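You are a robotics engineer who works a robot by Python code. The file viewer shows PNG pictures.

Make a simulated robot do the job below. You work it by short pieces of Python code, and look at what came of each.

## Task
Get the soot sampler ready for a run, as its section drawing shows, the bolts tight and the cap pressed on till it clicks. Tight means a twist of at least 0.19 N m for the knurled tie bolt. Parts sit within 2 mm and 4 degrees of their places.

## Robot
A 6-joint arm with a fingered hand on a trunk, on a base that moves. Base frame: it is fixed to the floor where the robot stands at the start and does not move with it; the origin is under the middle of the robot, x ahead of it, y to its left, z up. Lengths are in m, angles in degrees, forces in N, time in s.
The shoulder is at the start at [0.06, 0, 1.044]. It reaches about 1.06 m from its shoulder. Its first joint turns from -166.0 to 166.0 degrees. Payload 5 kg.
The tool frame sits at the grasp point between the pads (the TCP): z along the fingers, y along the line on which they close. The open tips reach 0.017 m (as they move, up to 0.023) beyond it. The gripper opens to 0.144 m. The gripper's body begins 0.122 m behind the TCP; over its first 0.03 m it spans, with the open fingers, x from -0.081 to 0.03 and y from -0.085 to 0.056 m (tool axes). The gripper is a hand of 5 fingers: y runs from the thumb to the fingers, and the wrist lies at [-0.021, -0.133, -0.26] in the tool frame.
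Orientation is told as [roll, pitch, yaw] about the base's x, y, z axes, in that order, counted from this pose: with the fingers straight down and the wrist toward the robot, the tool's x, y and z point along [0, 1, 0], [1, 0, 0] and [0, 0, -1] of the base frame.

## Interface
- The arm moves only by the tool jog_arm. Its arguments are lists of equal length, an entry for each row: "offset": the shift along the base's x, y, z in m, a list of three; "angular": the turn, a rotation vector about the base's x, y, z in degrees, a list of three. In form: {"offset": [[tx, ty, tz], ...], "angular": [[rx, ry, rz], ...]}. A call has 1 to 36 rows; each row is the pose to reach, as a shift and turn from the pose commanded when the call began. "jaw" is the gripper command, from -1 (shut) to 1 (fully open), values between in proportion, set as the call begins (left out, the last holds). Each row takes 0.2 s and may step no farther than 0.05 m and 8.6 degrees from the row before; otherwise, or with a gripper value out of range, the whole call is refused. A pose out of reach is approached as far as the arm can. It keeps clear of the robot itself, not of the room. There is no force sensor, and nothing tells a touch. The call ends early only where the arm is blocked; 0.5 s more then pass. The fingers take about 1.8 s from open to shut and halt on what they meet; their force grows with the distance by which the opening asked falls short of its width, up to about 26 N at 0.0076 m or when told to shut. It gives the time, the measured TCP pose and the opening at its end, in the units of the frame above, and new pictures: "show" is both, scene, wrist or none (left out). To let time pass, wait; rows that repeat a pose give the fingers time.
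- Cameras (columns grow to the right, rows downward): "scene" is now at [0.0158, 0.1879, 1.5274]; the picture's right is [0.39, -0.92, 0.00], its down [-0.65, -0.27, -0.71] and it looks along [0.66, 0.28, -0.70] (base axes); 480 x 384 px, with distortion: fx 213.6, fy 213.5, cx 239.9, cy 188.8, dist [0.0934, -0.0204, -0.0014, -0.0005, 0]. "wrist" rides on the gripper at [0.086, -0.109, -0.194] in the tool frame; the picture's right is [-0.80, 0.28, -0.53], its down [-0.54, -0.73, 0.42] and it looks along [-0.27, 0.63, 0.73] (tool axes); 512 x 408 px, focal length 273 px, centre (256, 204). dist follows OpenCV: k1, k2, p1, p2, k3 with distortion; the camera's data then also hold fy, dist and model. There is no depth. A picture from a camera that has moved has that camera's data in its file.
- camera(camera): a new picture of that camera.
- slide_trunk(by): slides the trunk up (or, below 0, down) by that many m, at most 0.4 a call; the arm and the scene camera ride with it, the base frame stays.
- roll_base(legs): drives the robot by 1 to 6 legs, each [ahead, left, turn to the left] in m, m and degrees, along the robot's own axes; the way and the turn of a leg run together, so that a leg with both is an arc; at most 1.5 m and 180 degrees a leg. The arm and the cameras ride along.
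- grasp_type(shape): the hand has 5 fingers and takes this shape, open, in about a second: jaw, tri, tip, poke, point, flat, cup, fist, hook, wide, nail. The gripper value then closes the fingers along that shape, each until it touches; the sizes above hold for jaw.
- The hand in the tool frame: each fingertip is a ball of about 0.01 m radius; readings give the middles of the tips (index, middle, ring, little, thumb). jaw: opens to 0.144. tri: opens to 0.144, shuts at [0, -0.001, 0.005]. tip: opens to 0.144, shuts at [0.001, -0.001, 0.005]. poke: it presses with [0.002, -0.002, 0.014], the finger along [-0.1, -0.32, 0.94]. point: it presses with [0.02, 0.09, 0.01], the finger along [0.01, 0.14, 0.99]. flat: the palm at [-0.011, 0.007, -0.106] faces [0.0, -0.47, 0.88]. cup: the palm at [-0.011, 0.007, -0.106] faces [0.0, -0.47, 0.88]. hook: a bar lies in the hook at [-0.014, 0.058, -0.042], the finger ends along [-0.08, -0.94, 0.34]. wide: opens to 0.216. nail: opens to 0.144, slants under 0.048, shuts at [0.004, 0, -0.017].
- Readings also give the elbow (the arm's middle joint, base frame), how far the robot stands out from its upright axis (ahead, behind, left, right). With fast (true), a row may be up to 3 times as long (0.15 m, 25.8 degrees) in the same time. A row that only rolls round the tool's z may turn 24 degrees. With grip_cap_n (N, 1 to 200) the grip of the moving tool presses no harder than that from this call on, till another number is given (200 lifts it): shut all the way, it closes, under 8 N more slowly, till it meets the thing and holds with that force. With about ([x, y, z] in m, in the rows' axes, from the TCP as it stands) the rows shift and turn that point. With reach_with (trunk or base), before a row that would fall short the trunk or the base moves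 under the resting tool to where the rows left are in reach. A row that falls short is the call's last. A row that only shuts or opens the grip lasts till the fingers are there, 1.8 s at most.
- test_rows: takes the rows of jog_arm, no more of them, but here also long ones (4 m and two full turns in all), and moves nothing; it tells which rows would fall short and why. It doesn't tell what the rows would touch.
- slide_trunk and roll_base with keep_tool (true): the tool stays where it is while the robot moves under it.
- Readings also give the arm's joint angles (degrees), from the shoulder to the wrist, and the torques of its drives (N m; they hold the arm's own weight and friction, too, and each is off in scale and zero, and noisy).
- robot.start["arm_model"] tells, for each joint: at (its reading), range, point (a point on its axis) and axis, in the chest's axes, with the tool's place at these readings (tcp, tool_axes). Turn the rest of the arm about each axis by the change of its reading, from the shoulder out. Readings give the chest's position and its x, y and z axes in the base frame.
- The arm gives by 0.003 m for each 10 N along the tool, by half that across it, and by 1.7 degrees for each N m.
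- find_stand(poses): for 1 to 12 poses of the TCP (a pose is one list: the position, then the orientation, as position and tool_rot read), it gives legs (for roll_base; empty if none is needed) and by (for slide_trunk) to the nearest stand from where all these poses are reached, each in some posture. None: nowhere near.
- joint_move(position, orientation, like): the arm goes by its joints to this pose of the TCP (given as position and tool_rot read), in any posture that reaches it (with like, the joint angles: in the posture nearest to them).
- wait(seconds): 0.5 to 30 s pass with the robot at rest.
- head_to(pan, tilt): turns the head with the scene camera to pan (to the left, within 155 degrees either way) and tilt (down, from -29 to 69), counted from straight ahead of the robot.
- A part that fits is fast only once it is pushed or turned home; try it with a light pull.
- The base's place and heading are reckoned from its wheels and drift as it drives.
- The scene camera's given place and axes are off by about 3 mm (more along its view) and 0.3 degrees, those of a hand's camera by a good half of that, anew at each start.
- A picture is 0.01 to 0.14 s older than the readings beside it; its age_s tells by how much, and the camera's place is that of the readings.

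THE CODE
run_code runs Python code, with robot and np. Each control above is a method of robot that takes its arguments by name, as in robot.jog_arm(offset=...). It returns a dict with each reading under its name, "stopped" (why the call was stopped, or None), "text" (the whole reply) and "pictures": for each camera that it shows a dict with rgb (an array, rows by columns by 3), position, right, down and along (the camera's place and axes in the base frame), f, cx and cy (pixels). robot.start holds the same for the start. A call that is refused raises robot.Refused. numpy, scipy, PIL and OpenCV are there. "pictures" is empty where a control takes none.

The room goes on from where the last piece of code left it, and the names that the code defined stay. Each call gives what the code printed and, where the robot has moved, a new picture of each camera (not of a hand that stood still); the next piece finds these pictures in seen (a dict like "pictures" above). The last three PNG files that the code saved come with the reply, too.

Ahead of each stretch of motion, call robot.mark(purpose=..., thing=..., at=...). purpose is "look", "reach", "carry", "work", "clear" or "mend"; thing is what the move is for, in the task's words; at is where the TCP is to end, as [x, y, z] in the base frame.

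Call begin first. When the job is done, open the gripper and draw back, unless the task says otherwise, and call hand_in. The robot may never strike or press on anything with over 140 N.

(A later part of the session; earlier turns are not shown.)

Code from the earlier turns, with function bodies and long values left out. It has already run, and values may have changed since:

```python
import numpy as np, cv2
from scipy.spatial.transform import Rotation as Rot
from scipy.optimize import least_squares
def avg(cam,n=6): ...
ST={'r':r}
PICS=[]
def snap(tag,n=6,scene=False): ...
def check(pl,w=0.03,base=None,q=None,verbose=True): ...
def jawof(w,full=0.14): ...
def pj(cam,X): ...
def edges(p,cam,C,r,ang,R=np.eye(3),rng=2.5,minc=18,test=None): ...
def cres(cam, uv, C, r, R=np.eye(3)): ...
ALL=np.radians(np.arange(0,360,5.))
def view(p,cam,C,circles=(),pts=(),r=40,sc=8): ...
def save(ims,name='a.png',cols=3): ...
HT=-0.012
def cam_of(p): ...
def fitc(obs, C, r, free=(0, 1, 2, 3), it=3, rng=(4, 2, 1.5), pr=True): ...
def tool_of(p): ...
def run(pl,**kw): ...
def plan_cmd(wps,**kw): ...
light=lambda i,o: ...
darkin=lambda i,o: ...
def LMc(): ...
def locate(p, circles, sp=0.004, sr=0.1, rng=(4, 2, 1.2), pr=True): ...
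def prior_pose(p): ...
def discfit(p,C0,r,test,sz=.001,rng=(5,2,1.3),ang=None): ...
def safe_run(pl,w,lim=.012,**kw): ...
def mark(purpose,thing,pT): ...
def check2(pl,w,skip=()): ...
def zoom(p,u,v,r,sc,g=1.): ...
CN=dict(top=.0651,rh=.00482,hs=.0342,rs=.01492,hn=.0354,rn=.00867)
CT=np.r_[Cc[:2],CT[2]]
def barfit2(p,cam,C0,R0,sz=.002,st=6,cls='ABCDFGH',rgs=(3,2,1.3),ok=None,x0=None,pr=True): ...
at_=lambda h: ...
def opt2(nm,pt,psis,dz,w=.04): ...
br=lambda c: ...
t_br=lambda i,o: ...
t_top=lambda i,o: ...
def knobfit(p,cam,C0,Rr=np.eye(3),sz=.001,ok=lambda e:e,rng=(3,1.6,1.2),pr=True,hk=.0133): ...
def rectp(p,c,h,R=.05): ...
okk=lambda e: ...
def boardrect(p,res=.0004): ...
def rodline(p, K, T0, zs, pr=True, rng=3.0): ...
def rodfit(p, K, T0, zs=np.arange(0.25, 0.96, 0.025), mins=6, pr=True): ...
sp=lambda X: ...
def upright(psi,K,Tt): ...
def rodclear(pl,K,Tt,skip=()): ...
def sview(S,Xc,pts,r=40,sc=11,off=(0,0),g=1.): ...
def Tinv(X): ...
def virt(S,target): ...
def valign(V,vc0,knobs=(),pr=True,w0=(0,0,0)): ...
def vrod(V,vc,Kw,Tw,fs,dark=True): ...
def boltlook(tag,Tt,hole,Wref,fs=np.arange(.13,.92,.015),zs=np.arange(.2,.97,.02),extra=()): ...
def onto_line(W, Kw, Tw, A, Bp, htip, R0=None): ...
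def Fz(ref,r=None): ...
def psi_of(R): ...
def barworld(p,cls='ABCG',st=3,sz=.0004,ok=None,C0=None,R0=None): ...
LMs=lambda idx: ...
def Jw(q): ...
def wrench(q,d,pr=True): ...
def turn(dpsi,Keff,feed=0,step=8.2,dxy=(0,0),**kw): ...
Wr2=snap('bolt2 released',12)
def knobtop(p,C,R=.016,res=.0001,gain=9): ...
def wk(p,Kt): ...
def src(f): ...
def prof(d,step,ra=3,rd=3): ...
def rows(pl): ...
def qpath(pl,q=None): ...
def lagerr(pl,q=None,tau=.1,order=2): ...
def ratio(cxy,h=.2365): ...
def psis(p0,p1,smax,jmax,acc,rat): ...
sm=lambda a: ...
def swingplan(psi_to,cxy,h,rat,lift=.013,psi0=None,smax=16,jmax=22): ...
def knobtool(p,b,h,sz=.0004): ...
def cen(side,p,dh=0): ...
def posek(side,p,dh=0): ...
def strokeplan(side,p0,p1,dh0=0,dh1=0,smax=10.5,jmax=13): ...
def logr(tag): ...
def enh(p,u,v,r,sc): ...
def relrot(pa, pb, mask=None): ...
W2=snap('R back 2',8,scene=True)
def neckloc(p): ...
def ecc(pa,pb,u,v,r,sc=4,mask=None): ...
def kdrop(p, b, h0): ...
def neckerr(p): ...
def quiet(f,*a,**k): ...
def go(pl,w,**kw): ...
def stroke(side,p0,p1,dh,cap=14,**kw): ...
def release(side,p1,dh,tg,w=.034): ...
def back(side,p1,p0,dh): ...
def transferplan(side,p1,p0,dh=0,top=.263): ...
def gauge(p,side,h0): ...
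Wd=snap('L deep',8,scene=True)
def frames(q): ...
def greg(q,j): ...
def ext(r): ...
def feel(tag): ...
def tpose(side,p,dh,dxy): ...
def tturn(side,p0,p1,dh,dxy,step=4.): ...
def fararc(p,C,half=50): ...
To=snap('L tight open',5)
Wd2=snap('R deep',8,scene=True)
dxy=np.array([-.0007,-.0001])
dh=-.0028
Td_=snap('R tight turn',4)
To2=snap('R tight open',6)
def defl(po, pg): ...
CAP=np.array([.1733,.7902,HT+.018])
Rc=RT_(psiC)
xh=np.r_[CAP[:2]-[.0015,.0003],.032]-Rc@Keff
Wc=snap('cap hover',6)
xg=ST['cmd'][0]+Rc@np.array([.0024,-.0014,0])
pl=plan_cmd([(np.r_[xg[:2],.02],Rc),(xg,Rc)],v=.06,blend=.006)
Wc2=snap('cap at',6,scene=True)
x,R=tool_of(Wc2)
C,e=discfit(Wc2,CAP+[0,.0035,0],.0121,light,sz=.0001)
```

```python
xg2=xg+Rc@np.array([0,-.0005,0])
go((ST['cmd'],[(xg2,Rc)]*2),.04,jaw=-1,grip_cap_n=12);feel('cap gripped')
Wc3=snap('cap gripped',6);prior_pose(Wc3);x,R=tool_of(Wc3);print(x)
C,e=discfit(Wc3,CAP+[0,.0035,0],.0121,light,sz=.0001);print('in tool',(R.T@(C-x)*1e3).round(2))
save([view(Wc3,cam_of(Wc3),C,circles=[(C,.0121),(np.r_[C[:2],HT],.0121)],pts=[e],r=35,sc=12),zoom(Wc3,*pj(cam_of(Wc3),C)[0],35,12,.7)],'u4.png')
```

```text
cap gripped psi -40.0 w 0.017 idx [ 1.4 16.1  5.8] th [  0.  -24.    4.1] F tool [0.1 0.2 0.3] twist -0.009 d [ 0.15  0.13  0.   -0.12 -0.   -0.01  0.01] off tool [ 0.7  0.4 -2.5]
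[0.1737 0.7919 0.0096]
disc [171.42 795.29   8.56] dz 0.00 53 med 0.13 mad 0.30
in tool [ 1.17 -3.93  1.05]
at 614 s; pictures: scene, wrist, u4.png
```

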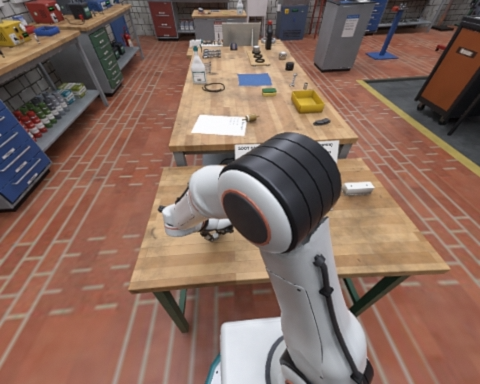

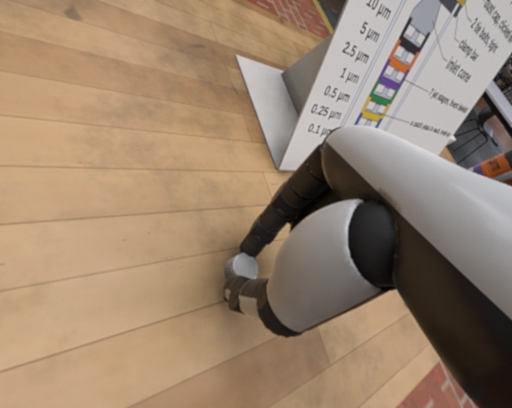

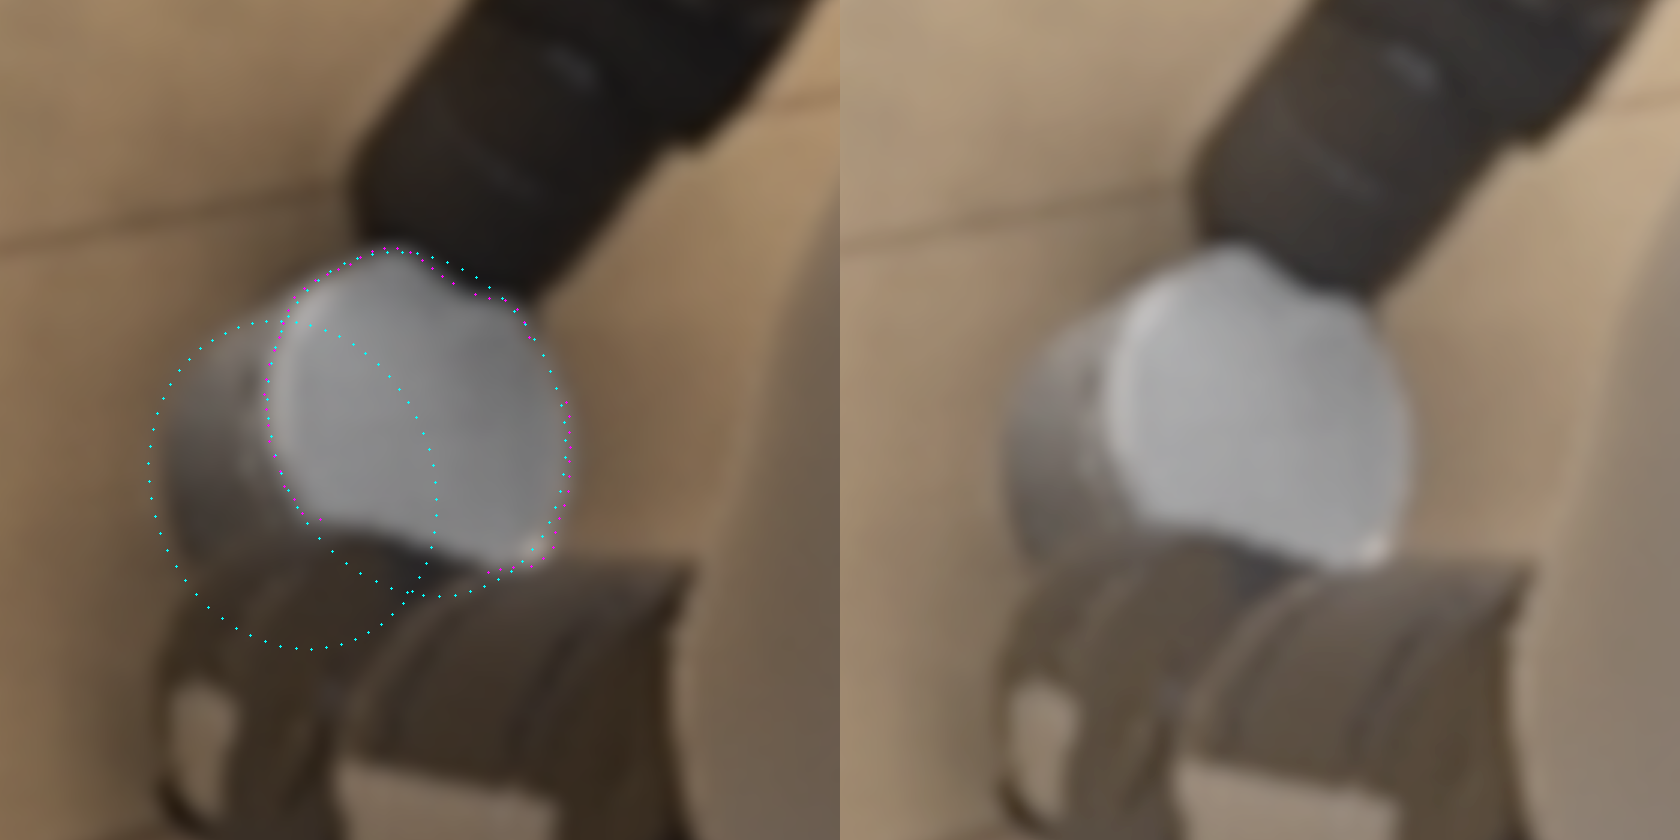

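```python
KC=np.array([.00117,-.00393,.00105])
for p in(To2,Wd2,Wd,To): p.pop('fix',None);locate(p,LMc(),sp=.0015)
Cn,rn,E=fitc([(p,'all',darkin) for p in(To2,Wd2,W2,Wr2)],CT,CN['rh'],free=(0,1,2,3));print('CT',CT)
for p in(To2,Wd2): print(fitc([(p,'all',darkin)],CT,CN['rh'],free=(0,1,3),pr=False)[0])
locate(To2,LMc()+[(CT,CN['rh'],darkin,'all',.8)],sp=.002);xc2=tpose('R',-37,dh+.0007,dxy)[0]+[0,0,.0001];offs=tool_of(To2)[0]-xc2;print('true-cmd',offs*1e3)
xo=np.r_[CT[:2],CT[2]+.006+.018]-Rc@KC-offs;x0=ST['cmd'][0]
pl=plan_cmd([(np.r_[x0[:2],.13],Rc),(np.r_[xo[0],.69,.282],Rc),(np.r_[xo[:2],.284],Rc),(xo,Rc)],v=.2,blend=.05);print(np.array([p for p,R in pl[1]]).round(3));e,wo,q=check(pl,.025);check2((pl[0],pl[1][:-2]),.025,skip=('cap',))
```

```text
fix [ 0.24 -1.31 -1.02 -2.32  0.18  1.02] [(65, 0.08), (72, 0.13), (72, 0.14), (72, 0.09)]
fix [ 2.21 -0.26 -0.5  -1.85  0.09  1.69] [(68, 0.08), (65, 0.12), (72, 0.1), (72, 0.1), (72, 0.13), (72, 0.1)]
fix [ 1.83 -1.33 -0.97 -1.58 -0.16  0.37] [(66, 0.09), (63, 0.08), (72, 0.06), (29, 0.17), (72, 0.09), (72, 0.14)]
fix [ 1.75 -0.27 -1.6  -1.36  0.21  2.2 ] [(67, 0.12), (29, 0.68), (72, 0.1), (72, 0.09), (72, 0.13)]
C [0.1801 0.528  0.2379] h 247.37 r 4.93 n [72, 72, 72, 16] mad 0.15
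CT [0.1789 0.5278 0.2387]
[0.18   0.5282 0.2387]
[0.1796 0.528  0.2387]
fix [-1.51 -2.07 -1.06 -0.53 -3.93  0.8 ] [(65, 0.08), (72, 0.15), (72, 0.13), (72, 0.1), (72, 0.25)]
true-cmd [ 0.6019 -0.5842  1.3775]
[[0.173 0.792 0.021]
 [0.173 0.792 0.048]
 [0.173 0.792 0.086]
 [0.174 0.786 0.125]
 [0.175 0.77  0.162]
 [0.176 0.748 0.195]
 [0.178 0.726 0.228]
 [0.179 0.702 0.259]
 [0.18  0.668 0.279]
 [0.181 0.629 0.283]
 [0.181 0.589 0.283]
 [0.181 0.556 0.284]
 [0.181 0.532 0.283]
 [0.181 0.525 0.27 ]
 [0.181 0.525 0.262]]
rows 15 ikerr 0.00 maxdq 7 q_end [ -1. -20.   0. 125. -47.  58.  42.] elbow max 125 q6 min 55 q7 40..109 {}
loose {'stack': 0.029, 'knobL': 0.03}
at 614 s; pictures: none, as the robot has not moved
```

```python
CT0=CT.copy();CT=np.array([.1799,.5281,.2384])
locate(To2,LMc()+[(CT,CN['rh'],darkin,'all',.8)],sp=.002);offs=tool_of(To2)[0]-xc2;print('true-cmd',offs*1e3)
xo=np.r_[CT[:2],CT[2]+.007+.018]-Rc@KC-offs
pl=plan_cmd([(np.r_[x0[:2],.13],Rc),(np.r_[xo[0],.69,.282],Rc),(np.r_[xo[:2],.284],Rc),(xo,Rc)],v=.2,blend=.05)
mark('carry','dust cap',xo-[0,0,.022]);r=safe_run(pl,.025);feel('cap over')
Wo1=snap('cap over',8,scene=True)
save([zoom(Wo1,235,275,45,9,.7),zoom(ST['s'],288,190,27,15,.8)],'u5.png')
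```

```text
fix [ 0.06 -1.54 -1.29 -1.81 -0.28  1.  ] [(65, 0.06), (72, 0.13), (72, 0.14), (72, 0.1), (72, 0.26)]
true-cmd [ 1.4909 -0.294   1.1925]
rows 15 ikerr 0.00 maxdq 7 q_end [ -1. -20.   0. 125. -47.  58.  42.] elbow max 125 q6 min 55 q7 41..109 {}
stopped None t 617.9 at [0.1822 0.5244 0.2663] err mm [ 1.5 -0.5  3. ] deg [-0.01  0.13 -0.07] w 0.0171 q [-1.2, -19.3, 0.0, 125.0, -47.7, 58.4, 42.3]
cap over psi -40.0 w 0.0171 idx [ 1.4 16.1  5.8] th [  0.  -24.    4.1] F tool [ 0.1 -0.1 -0.2] twist -0.007 d [-0.52 -0.24  0.    0.16 -0.01 -0.01  0.01] off tool [ 0.5  1.5 -3. ]
at 618 s; pictures: scene, wrist, u5.png
```

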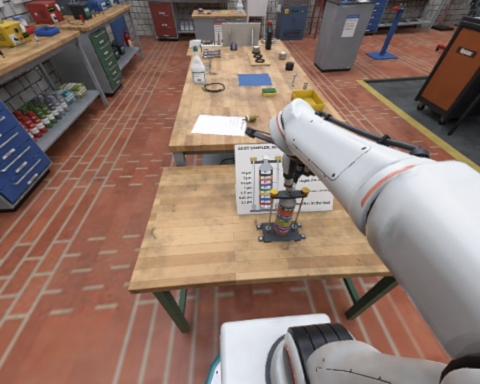

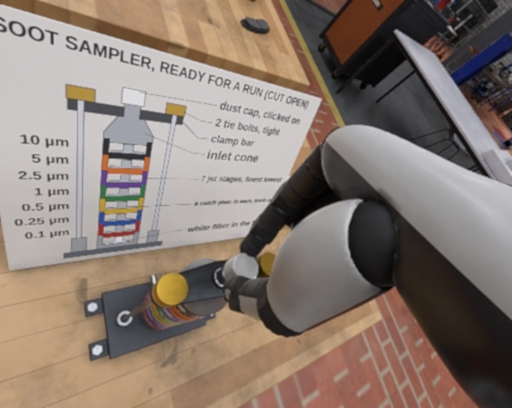

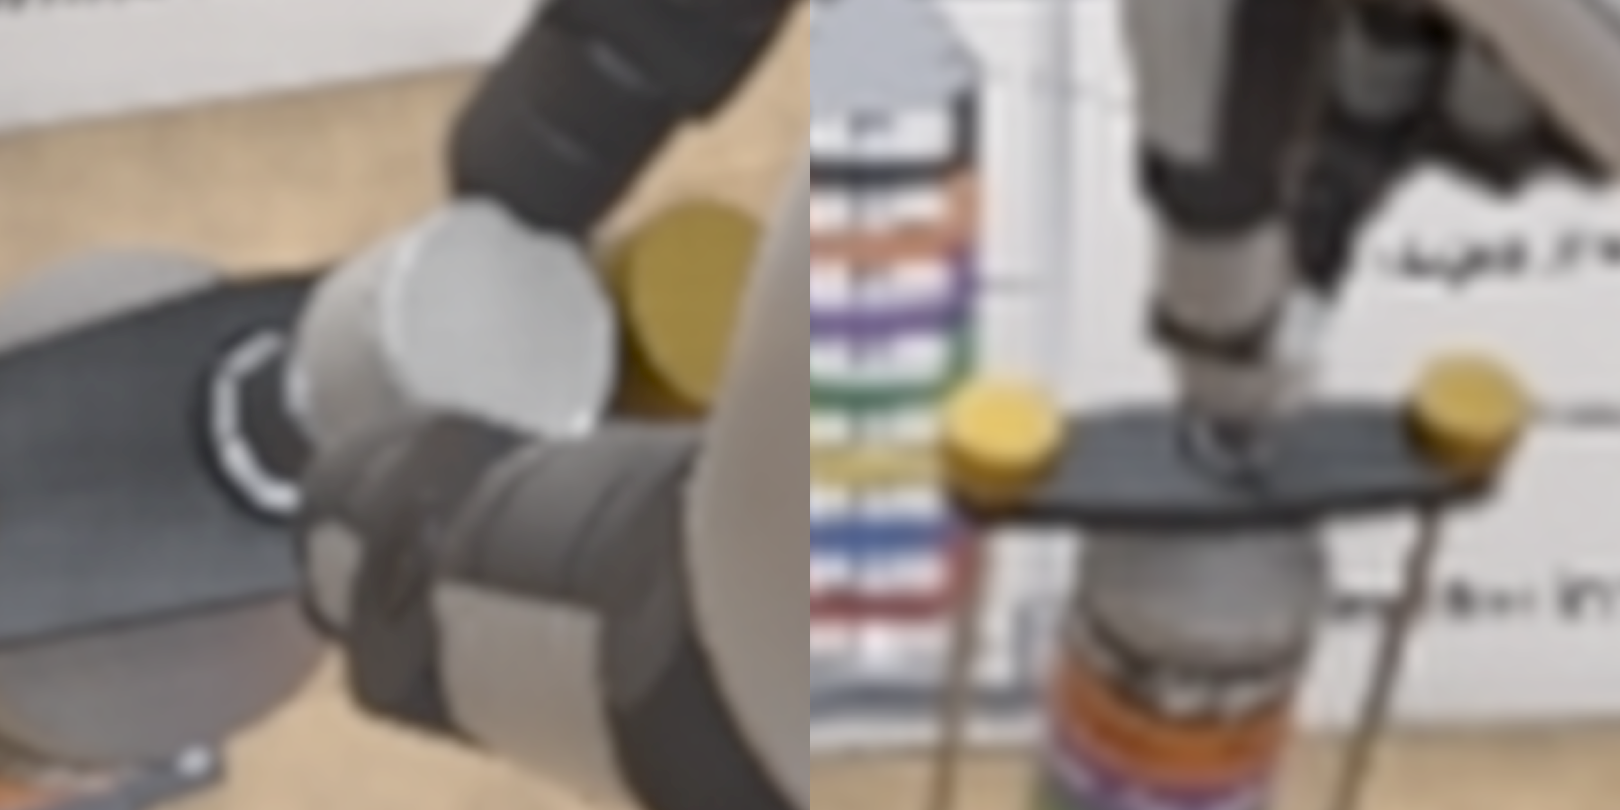

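```python
tk=lambda i,o:br(i)>br(o)+.2 or i.mean()>o.mean()+30
KLc,KLr,E=fitc([(p,'all',t_br) for p in(To2,Td_ if 'fix' in Td_ else To2,Wd2)],np.array([.18,.58,.2343]),.0124,free=(0,1,2,3),rng=(2.5,1.5,1.2))
KL2,KLr2,_=fitc([(To2,'all',t_br)],KLc,KLr,free=(0,1,3),rng=(2,1.5,1.2))
# bright step of the neck, near side
def neararc(p,C,half): d=cam_of(p)[0]-C;return np.arctan2(d[1],d[0])+np.radians(np.arange(-half,half+1,3.))
RGc,RGr,E2=fitc([(p,neararc(p,CT,75),light) for p in(To2,Wd2,W2)],np.r_[CT[:2],.2215],.0092,free=(2,3),rng=(2,1.5,1.2))
RG2,_,_=fitc([(To2,neararc(To2,CT,75),light)],RGc,RGr,free=(0,1),rng=(2,1.5,1.2))
prior_pose(Wo1);El=locate(Wo1,LMc()+[(KL2,KLr2,t_br,'all',1.)],sp=.002);x,R=tool_of(Wo1);print('true',x,(x-ST['cmd'][0])*1e3)
RG1,_,E3=fitc([(Wo1,neararc(Wo1,CT,70),light)],RGc,RGr,free=(0,1),rng=(2,1.5,1.2))
def capfit(p,K0,pr=True):
    cam=cam_of(p);x,R=tool_of(p);C0=x+R@K0;y=np.zeros(5);r_=.0121;d=cam[0]-C0;a0=np.arctan2(d[1],d[0]);A=lambda a,b:a0+np.radians(np.arange(a,b,3.))
    ok=lambda e:e[(e[:,1]<276.5)&~((e[:,1]<259)&(e[:,0]>242.5))] if len(e) else e
    for k in range(3):
        C=C0+y[:3]*1e-3;Rr=Rot.from_rotvec([y[3],y[4],0],degrees=True).as_matrix()
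        Et=ok(edges(p,cam,C,r_,ALL,Rr,rng=[2,1.4,1.2][k],minc=10,test=lambda i,o:i.mean()>o.mean()+12));Eb=ok(edges(p,cam,C-Rr[:,2]*.0175,r_,A(-85,86),Rr,rng=[2.5,1.6,1.2][k],minc=10,test=lambda i,o:i.mean()>o.mean()+20))
        def f(y,raw=False):
            C=C0+y[:3]*1e-3;Rr=Rot.from_rotvec([y[3],y[4],0],degrees=True).as_matrix();L=[cres(cam,Et,C,r_,Rr),cres(cam,Eb,C-Rr[:,2]*.0175,r_,Rr)]
            return L if raw else np.r_[L[0]*1.2,L[1]*1.2,y[2]/.5,y[3:]/4]
        y=least_squares(f,y,loss='cauchy',f_scale=.5).x
    C=C0+y[:3]*1e-3;Rr=Rot.from_rotvec([y[3],y[4],0],degrees=True).as_matrix();print('cap top',(C*1e3).round(2),'in tool',(R.T@(C-x)*1e3).round(2),'tilt',y[3:].round(1),'mouth-neck',((C-Rr[:,2]*.0175-CT)*1e3).round(2),[(len(l),round(float(np.median(l)),2)) for l in f(y,True)])
    return C,Rr,[Et,Eb]
C3,R3,Ee=capfit(Wc3,KC);C1,R1_,Ee=capfit(Wo1,KC)
save([view(Wo1,cam_of(Wo1),C1-[0,0,.012],circles=[(C1,.0121,R1_),(C1-R1_[:,2]*.0175,.0121,R1_),(CT,.008),(RGc,RGr)],pts=Ee+[E3[0][1]],r=30,sc=14),view(To2,cam_of(To2),CT-[0,0,.008],circles=[(CT,.008),(CT,CN['rh']),(RGc,RGr)],pts=[E2[0][1]],r=30,sc=14)],'u6.png')
```

```text
C [0.1798 0.58   0.2343] h 243.76 r 12.50 n [50, 50, 50] mad 0.12
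C [0.1798 0.58   0.2343] h 243.76 r 12.49 n [51] mad 0.10
C [0.1799 0.5281 0.2223] h 231.74 r 8.66 n [48, 51, 37] mad 0.17
C [0.1799 0.528  0.2223] h 231.74 r 8.66 n [48] mad 0.11
fix [-0.58 -1.49 -3.13  0.02 -1.54  0.37] [(67, 0.08), (72, 0.1), (72, 0.12), (19, 0.32), (50, 0.15)]
true [0.1819 0.523  0.2632] [ 1.2668 -2.0184 -0.0926]
C [0.1801 0.5281 0.2223] h 231.74 r 8.66 n [47] mad 0.12
cap top [171.52 795.15   8.6 ] in tool [ 1.13 -3.77  1.01] tilt [-1.9  0.1] mouth-neck [  -8.4   266.48 -247.3 ] [(40, 0.07), (3, 0.15)]
cap top [178.39 531.46 270.13] in tool [ 4.23 -8.2  -6.96] tilt [1.1 1.6] mouth-neck [-2.01  3.71 14.24] [(38, -0.02), (26, 0.06)]
at 618 s; pictures: u6.png
```

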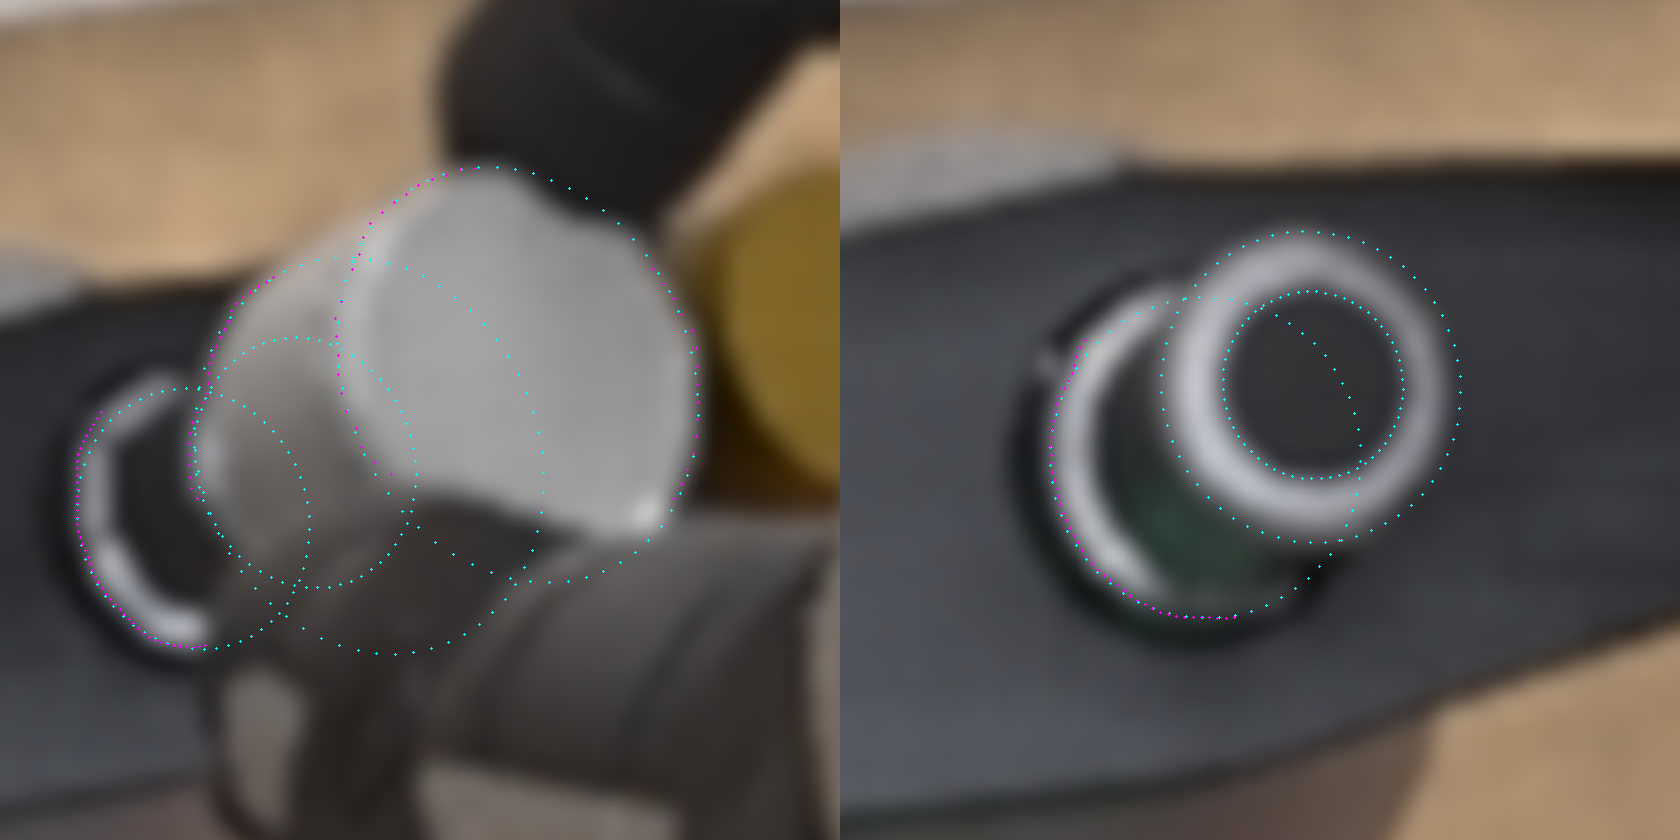

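```python
def capfit(p,K0,pr=True,hc=.0172):
    cam=cam_of(p);x,R=tool_of(p);C0=x+R@K0;y=np.array([0,0,12.4,0,0]);d=cam[0]-C0;a0=np.arctan2(d[1],d[0]);A=lambda a,b:a0+np.radians(np.arange(a,b,3.))
    ok=lambda e:e[(e[:,1]<276.5)&~((e[:,1]<259)&(e[:,0]>242.5))] if len(e) else e
    un=lambda y:(C0+np.r_[y[:2],0]*1e-3,y[2]*1e-3,Rot.from_rotvec([y[3],y[4],0],degrees=True).as_matrix())
    for k in range(3):
        C,r_,Rr=un(y)
        Et=ok(edges(p,cam,C,r_,ALL,Rr,rng=[2,1.4,1.2][k],minc=10,test=lambda i,o:i.mean()>o.mean()+12));Eb=ok(edges(p,cam,C-Rr[:,2]*hc,r_,A(-85,86),Rr,rng=[2.5,1.6,1.2][k],minc=10,test=lambda i,o:abs(i.mean()-o.mean())>15))
        if len(Eb): Eb=Eb[Eb[:,1]<270.5]
        def f(y,raw=False):
            C,r_,Rr=un(y);L=[cres(cam,Et,C,r_,Rr),cres(cam,Eb,C-Rr[:,2]*hc,r_,Rr) if len(Eb) else np.zeros(0)]
            rob=lambda e:np.sign(e)*np.sqrt(2*np.log1p(e*e/2))
            return L if raw else np.r_[rob(L[0]/.3)*.4,rob(L[1]/.3)*.4,(y[2]-12.4)/.3,y[3:]/4]
        y=least_squares(f,y).x
    C,r_,Rr=un(y);print('cap top',(C*1e3).round(2),'in tool',(R.T@(C-x)*1e3).round(2),'r %.2f'%y[2],'tilt',y[3:].round(1),'mouth-neck',((C-Rr[:,2]*.018-CT)*1e3).round(2),[(len(l),round(float(np.median(l)),2)) for l in f(y,True) if len(l)])
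    return C,r_,Rr,[e for e in(Et,Eb) if len(e)]
C3,r3,R3,Ee3=capfit(Wc3,KC);C1,r1,R1_,Ee=capfit(Wo1,KC)
save([view(Wo1,cam_of(Wo1),C1-[0,0,.006],circles=[(C1,r1,R1_),(C1-R1_[:,2]*.0172,r1,R1_)],pts=Ee,r=25,sc=12),view(Wc3,cam_of(Wc3),C3-[0,0,.006],circles=[(C3,r3,R3),(C3-R3[:,2]*.0172,r3,R3)],pts=Ee3,r=25,sc=12),np.dstack([zoom(Wo1,238,268,25,12)[...,1],zoom(Wc3,238,268,25,12,.8)[...,2],zoom(Wc3,238,268,25,12,.8)[...,2]])],'u7.png')
```

```text
cap top [171.37 795.09   8.55] in tool [ 0.98 -3.84  1.05] r 12.29 tilt [-0.7  0.6] mouth-neck [  -8.73  266.77 -247.84] [(40, 0.02), (8, -0.09)]
cap top [179.45 526.1  262.12] in tool [ 0.81 -3.93  1.05] r 12.57 tilt [0.9 0.8] mouth-neck [-0.71 -1.71  5.72] [(39, 0.0), (20, 0.04)]
at 618 s; pictures: u7.png
```

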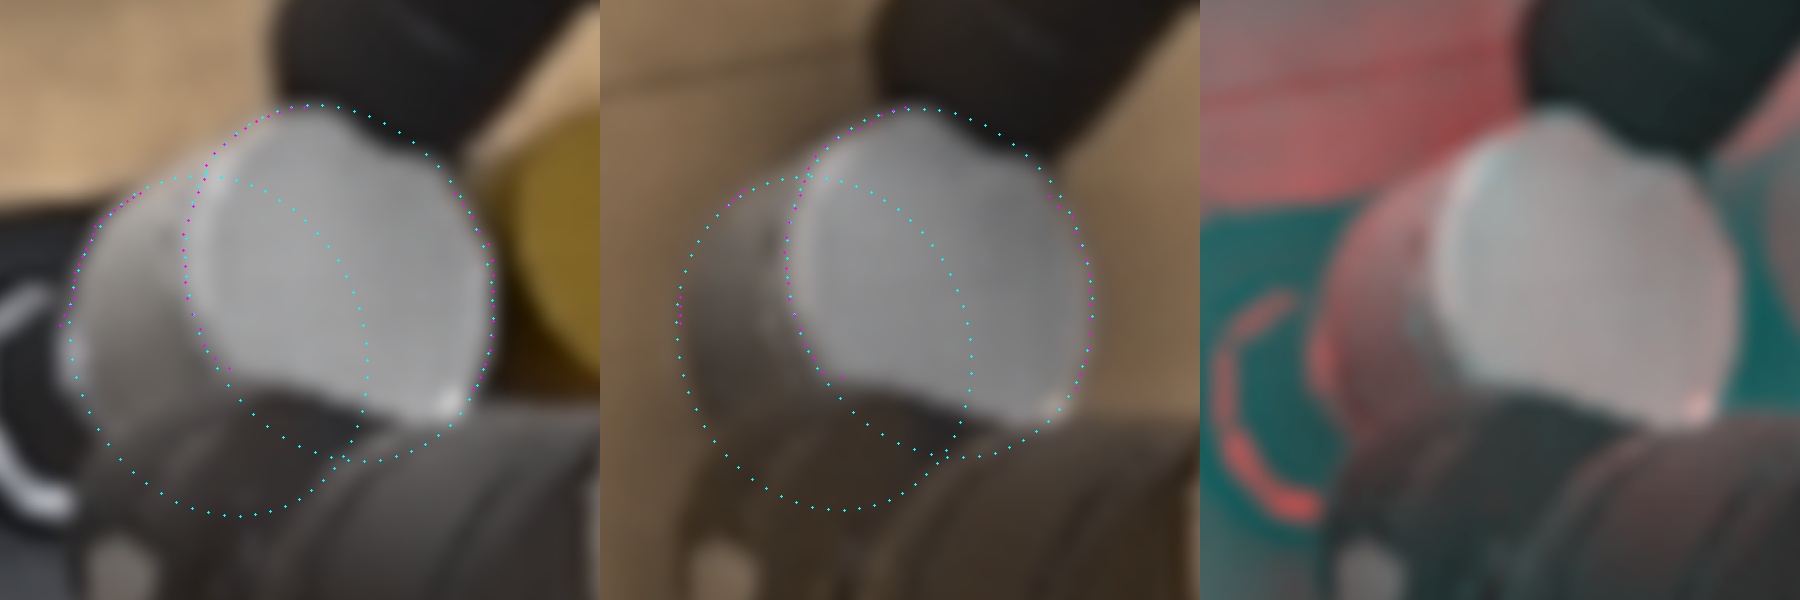

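```python
def planepts(pa,pb,regions):
    # match grain on known planes between located picture pa and picture pb
    ca,cb=cam_of(pa),cam_of(pb);g=lambda p:cv2.cvtColor(p['rgb'],cv2.COLOR_RGB2GRAY).astype(np.float32);A,Bm=g(pa),g(pb);Ps=[];U=[]
    hp=lambda a:(a-cv2.GaussianBlur(a,(0,0),6))/cv2.GaussianBlur(a,(0,0),6)
    poly=np.array([[512,170],[345,112],[300,130],[205,240],[200,330],[300,365],[440,408],[512,408]],np.float32)
    for P in regions:
        G=P+np.stack(np.meshgrid(np.arange(-24,25)*.0008,np.arange(-24,25)*.0008,indexing='ij')+[np.zeros((49,49))] if isinstance(np.meshgrid([0],[0]),list) else list(np.meshgrid(np.arange(-24,25)*.0008,np.arange(-24,25)*.0008,indexing='ij'))+[np.zeros((49,49))],-1).reshape(-1,3)
        ua,ub=pj(ca,G).astype(np.float32),pj(cb,G).astype(np.float32)
        if min(ua.min(),ub.min())<3 or max(ua[:,0].max(),ub[:,0].max())>508 or max(ua[:,1].max(),ub[:,1].max())>404: continue
        if any(cv2.pointPolygonTest(poly,tuple(map(float,u[k])),False)>0 for u in(ua,ub) for k in(0,48,1200,2352,2400)): continue
        a=hp(cv2.remap(A,ua[:,0].reshape(49,49),ua[:,1].reshape(49,49),cv2.INTER_CUBIC));b=hp(cv2.remap(Bm,ub[:,0].reshape(49,49),ub[:,1].reshape(49,49),cv2.INTER_CUBIC))
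        try: cc,M=cv2.findTransformECC(a,b,np.eye(2,3,dtype=np.float32),cv2.MOTION_TRANSLATION,(3,40,1e-5),None,3)
        except: continue
        if cc<.75 or np.abs(M[:,2]).max()>3: continue
        gy,gx=np.gradient(cv2.GaussianBlur(a,(0,0),1));H=np.array([[np.sum(gy*gy),np.sum(gx*gy)],[np.sum(gx*gy),np.sum(gx*gx)]]);H/=np.trace(H)
        Ps.append((P,pj(cb,P+np.array([M[1,2],M[0,2],0])*.0008)[0],np.linalg.cholesky(H+1e-4*np.eye(2)).T))
    return Ps
def relocate(pb,pa,circles,pr=True):
    reg=[np.array([v,u,HT]) for v in np.arange(0.01,.33,.022) for u in np.arange(.1,.95,.022) if not(.11<v<.27 and .2<u<.66)]
    Ps=planepts(pa,pb,reg);c0=cam_of(pb);cam=lambda x:(c0[0]+x[:3]*1e-3,cv2.Rodrigues(x[3:]*1e-3)[0]@c0[1]);rob=lambda e:np.sign(e)*np.sqrt(2*np.log1p(e*e/2))
    E=[(edges(pb,c0,C,r_,ALL if isinstance(a,str) else a,rng=1.4,test=t),C,r_,w) for C,r_,t,a,w in circles];E=[e for e in E if len(e[0])>22]
    PP=np.array([p[0] for p in Ps]);UV=np.array([p[1] for p in Ps]);Lc=np.array([p[2] for p in Ps])
    def pres(x):
        c=cam(x);d=np.c_[(UV-[256,204])/272.6,np.ones(len(UV))]@c[1].T;X=c[0]+d*((HT-c[0][2])/d[:,2])[:,None];return np.einsum('nij,nj->ni',Lc,(X-PP)[:,:2]*1e3).ravel()
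    f=lambda x:np.concatenate([rob(cres(cam(x),e,C,r_)/.25)*w*.5 for e,C,r_,w in E]+[rob(pres(x)/.25),x[:3]/3,x[3:]/5])
    x=least_squares(f,np.zeros(6)).x;o=pb['fix'].copy();pb['fix']=np.r_[o[:3]+x[:3]*1e-3,(Rot.from_rotvec(x[3:]*1e-3)*Rot.from_rotvec(o[3:])).as_rotvec()]
    if pr: print('relocate',x.round(2),len(Ps),'mad %.2f'%np.median(np.abs(pres(x))),[(len(e),round(float(np.median(np.abs(cres(cam(x),e,C,r_)))),2)) for e,C,r_,w in E],'true-cmd',((tool_of(pb)[0]-ST['cmd'][0])*1e3).round(2))
LM2=lambda p:LMc()+[(KL2,KLr2,t_br,'all',1.),(RG2,RGr,light,neararc(p,CT,70),1.)]
relocate(Wo1,To2,LM2(Wo1));relocate(Wo1,To2,LM2(Wo1));C1,r1,R1_,Ee=capfit(Wo1,KC)
```

```text
relocate [-0.48  0.99  1.25 -1.63 -1.3  -1.03] 15 mad 0.13 [(67, 0.14), (72, 0.16), (72, 0.13), (50, 0.14), (47, 0.19)] true-cmd [ 0.9  -1.37  1.41]
relocate [ 0.04  0.04 -0.   -0.11  0.06 -0.36] 14 mad 0.11 [(67, 0.14), (72, 0.15), (72, 0.13), (50, 0.14), (47, 0.19)] true-cmd [ 0.89 -1.36  1.42]
cap top [179.07 526.76 263.62] in tool [ 0.81 -3.93  1.05] r 12.57 tilt [0.8 0.8] mouth-neck [-1.07 -1.08  7.22] [(39, -0.0), (20, 0.04)]
at 618 s; pictures: none, as the robot has not moved
```

```python
x0=ST['cmd'][0];xa=x0+[.0008,.0012,-.003];xb=xa-[0,0,.007]
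pl=(ST['cmd'],[(x0+[.0006,.0009,-.001],Rc),(xa,Rc),(xa-[0,0,.003],Rc),(xa-[0,0,.0055],Rc),(xb,Rc)])
go(pl,.025);feel('cap entering');Wo2=snap('cap entering',6);prior_pose(Wo2);locate(Wo2,LM2(Wo2),sp=.002);relocate(Wo2,To2,LM2(Wo2));C2,r2,R2_,Ee=capfit(Wo2,KC)
save([zoom(Wo1,235,270,35,10,.8),zoom(Wo2,235,270,35,10,.8)],'u8.png')
```

```text
cap entering psi -40.0 w 0.0172 idx [ 1.4 16.1  5.8] th [  0.  -24.    4.1] F tool [0.1 0.8 3.4] twist -0.003 d [ 0.72  1.    0.    1.8   0.15  0.14 -0.02] off tool [ 1.   1.6 -3.2]
fix [-0.94 -1.15 -0.81 -1.51  0.27  0.19] [(66, 0.06), (72, 0.1), (72, 0.12), (12, 0.53), (55, 0.15), (30, 0.09)]
relocate [-0.22  0.53  0.64 -0.86 -0.63 -0.2 ] 14 mad 0.09 [(66, 0.06), (72, 0.13), (72, 0.15), (55, 0.15), (30, 0.12)] true-cmd [ 0.75 -1.36  3.31]
cap top [179.83 527.71 255.5 ] in tool [ 0.67 -3.7   1.05] r 12.59 tilt [ 2.4 -0.5] mouth-neck [ 0.09  0.37 -0.88] [(37, 0.02), (20, 0.1)]
at 619 s; pictures: scene, wrist, u8.png
```

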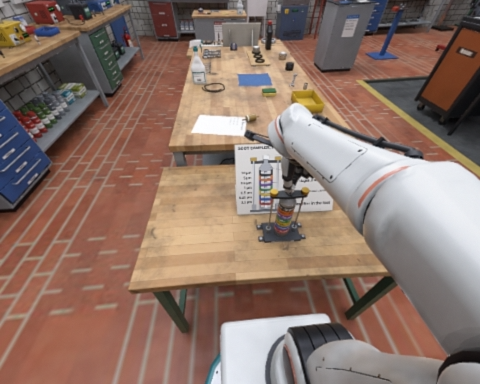

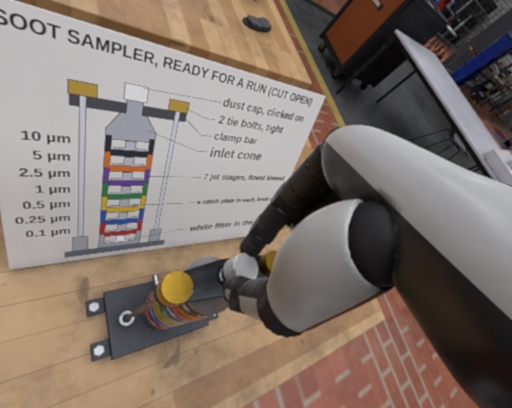

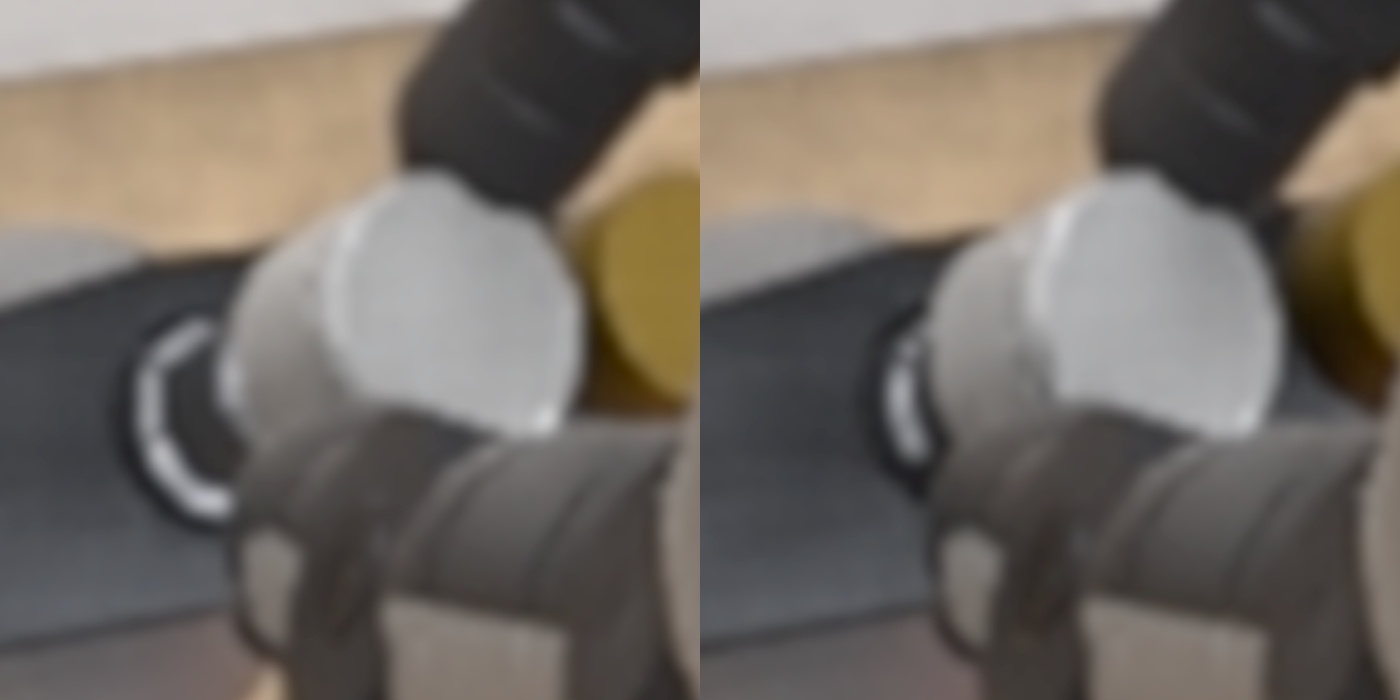

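```python
def capstate(tag):
    y=feel(tag);p=snap(tag,6);prior_pose(p);quiet(locate,p,LM2(p)[:-1],sp=.002);relocate(p,To2,LM2(p)[:-1]);capfit(p,KC);return p
mark('work','dust cap',xb-[0,0,.014])
x0=ST['cmd'][0];go((ST['cmd'],[(x0-[0,0,.001],Rc),(x0-[0,0,.002],Rc)]),.025);Wo3=capstate('cap press')
save([zoom(p,235,270,30,10,.8) for p in(Wo1,Wo2,Wo3)],'u9.png')
```

```text
cap press psi -40.0 w 0.0175 idx [ 1.4 16.1  5.8] th [  0.  -24.    4.1] F tool [-0.1  0.6  4.2] twist 0.058 d [-0.23  2.05  0.    1.93  0.15  0.25 -0.1 ] off tool [ 1.5  1.5 -4.7]
relocate [-0.23  0.66  0.98 -1.   -0.68 -0.82] 14 mad 0.11 [(66, 0.12), (72, 0.15), (72, 0.12), (55, 0.08)] true-cmd [ 1.14 -0.9   4.92]
cap top [180.21 527.83 255.11] in tool [ 0.41 -3.48  1.05] r 12.53 tilt [ 1.8 -0. ] mouth-neck [ 0.32  0.28 -1.28] [(37, 0.03), (17, 0.08)]
at 620 s; pictures: scene, wrist, u9.png
```

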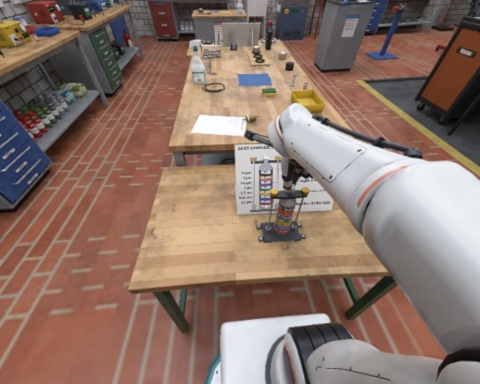

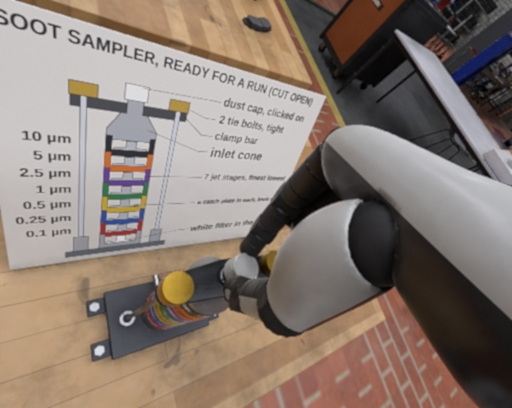

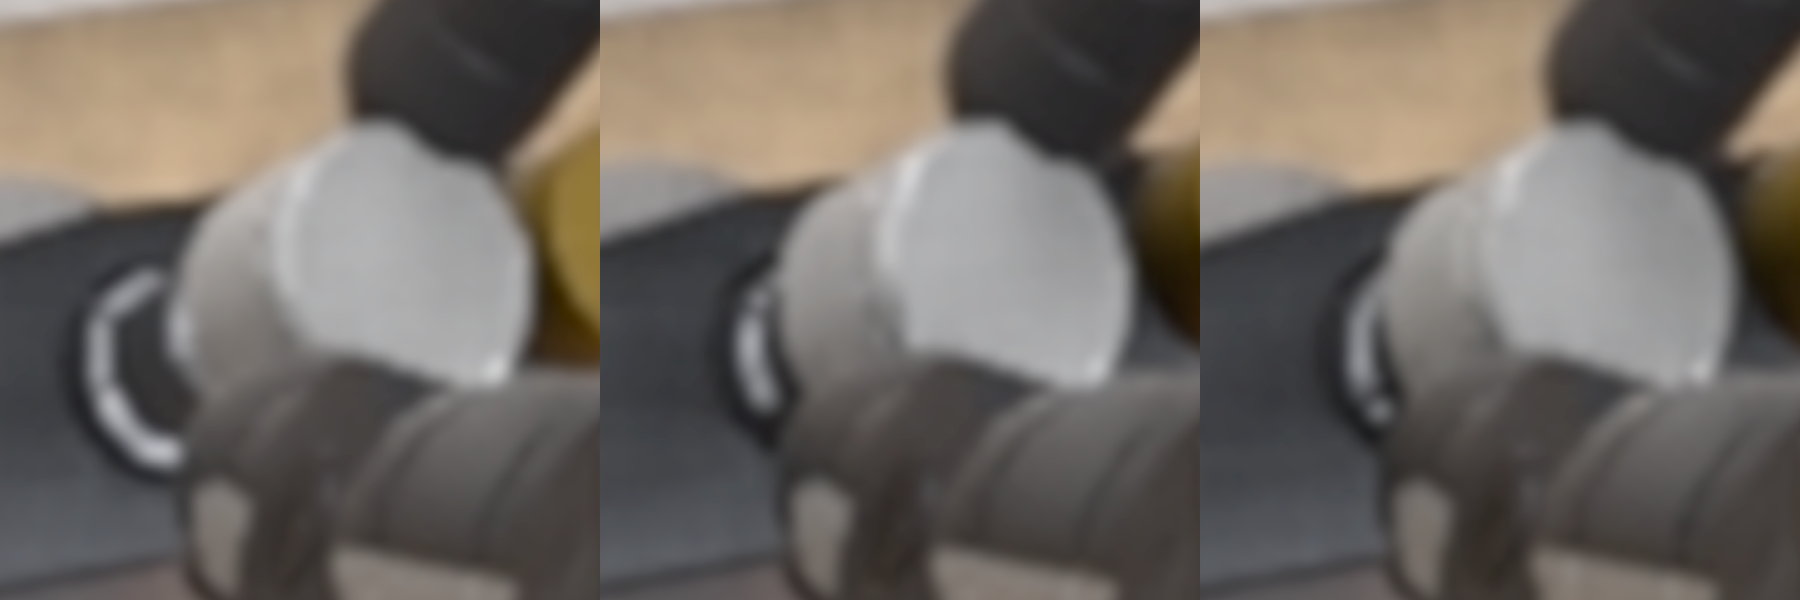

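```python
x0=ST['cmd'][0];c=x0+[-.0002,0,.0014];L=[(c,Rc)]
for i,(r_,a_) in enumerate(zip(np.linspace(.0008,.0019,14),np.radians(50+np.arange(14)*51.4))): L.append((c+[r_*np.cos(a_),r_*np.sin(a_),0],Rc))
L+=[(c,Rc),(c-[0,0,.0006],Rc)]
mark('work','dust cap',L[-1][0]);go((ST['cmd'],L),.025);Wo4=capstate('cap circled')
save([zoom(p,235,270,30,10,.8) for p in(Wo2,Wo3,Wo4)],'v1.png')
```

```text
cap circled psi -40.0 w 0.0165 idx [ 1.4 17.3  5.8] th [  0.4 -23.2   4.2] F tool [0.3 2.  0.9] twist 0.024 d [ 0.22  0.47  0.   -0.2  -0.23 -0.29  0.02] off tool [ 0.   1.1 -3.2]
relocate [-0.24  0.51  0.73 -0.67 -0.9  -1.38] 16 mad 0.12 [(66, 0.1), (72, 0.14), (72, 0.1), (53, 0.09)] true-cmd [ 1.29 -0.39  2.35]
cap top [180.53 528.83 253.34] in tool [ 1.03 -3.52  1.05] r 12.58 tilt [0.9 2.3] mouth-neck [-0.09  1.02 -3.04] [(37, 0.03), (20, 0.01)]
at 623 s; pictures: scene, wrist, v1.png
```

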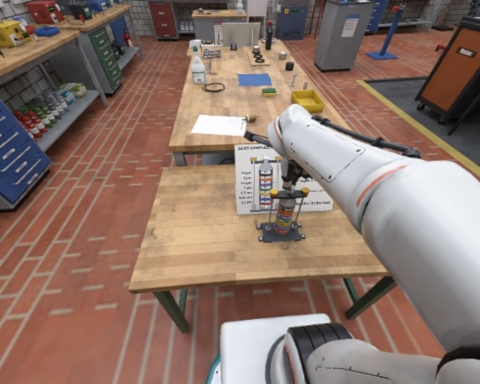

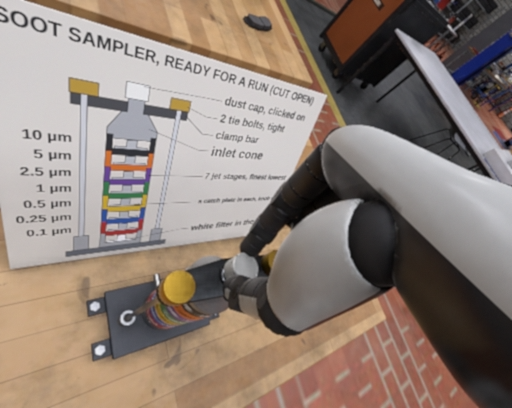

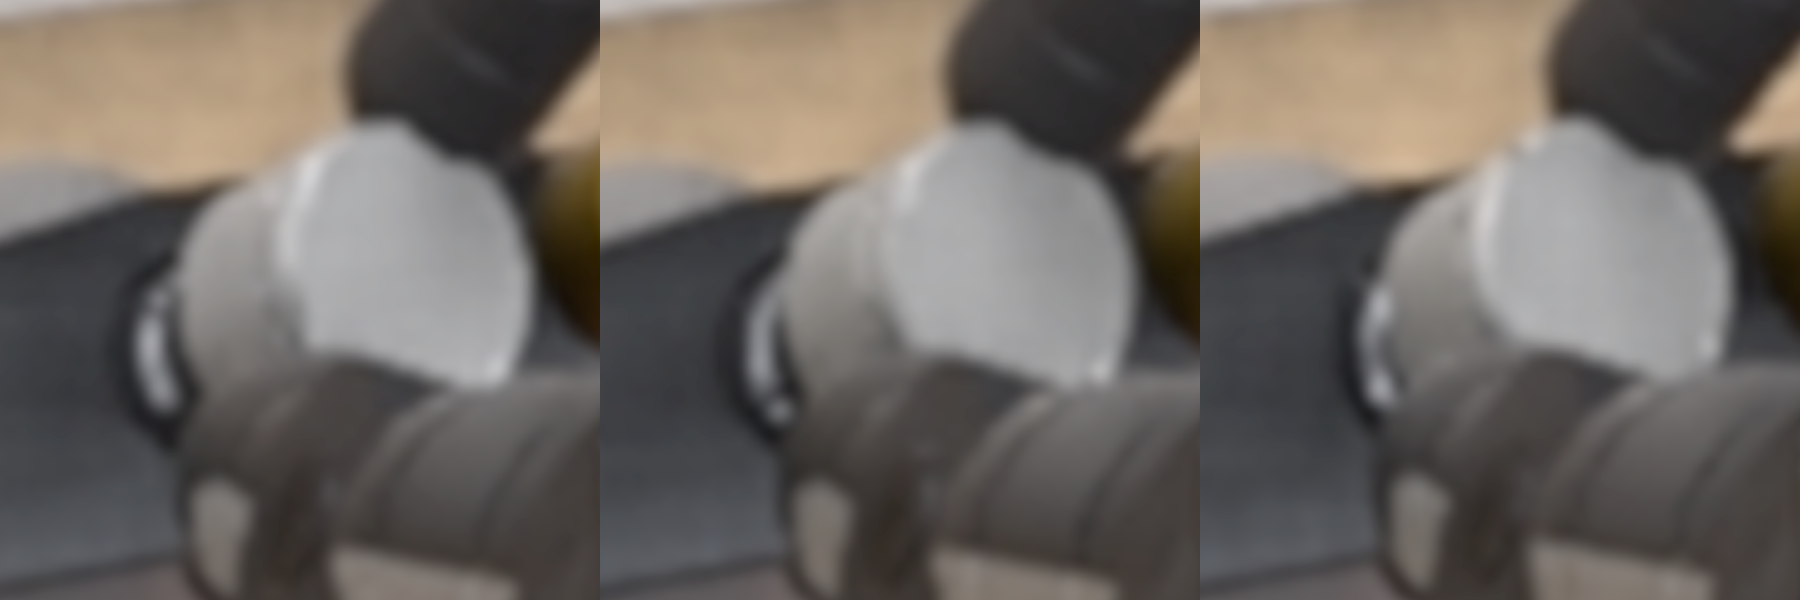

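```python
x0=ST['cmd'][0];x1=x0+Rc@np.array([0,-.0007,0])
L=[(x1-[0,0,d],Rc) for d in(.0008,.003,.006,.009,.0115,.0125)]
mark('work','dust cap',L[-1][0]);go((ST['cmd'],L),.025,grip_cap_n=20);Wo5=capstate('cap down')
save([zoom(p,235,270,30,10,.8) for p in(Wo4,Wo5)]+[zoom(avg('scene',4),288,192,20,15,.8)],'v2.png')
```

```text
cap down psi -40.0 w 0.0177 idx [ 0.9 15.6  6.4] th [ -0.3 -23.    4. ] F tool [-0.6  3.1  7.3] twist -0.015 d [ 0.94  3.14  0.    3.1  -0.08  0.26 -0.06] off tool [ 0.1  3.1 -6.1]
relocate [-0.24  0.56  0.8  -0.92 -0.58 -0.25] 15 mad 0.09 [(67, 0.1), (72, 0.14), (72, 0.12), (55, 0.16)] true-cmd [ 1.2  -0.78  5.12]
cap top [180.52 527.64 243.6 ] in tool [ 0.48 -2.24  1.06] r 12.56 tilt [2. 1.] mouth-neck [  0.31   0.17 -12.78] [(37, 0.01), (21, 0.03)]
at 625 s; pictures: scene, wrist, v2.png
```

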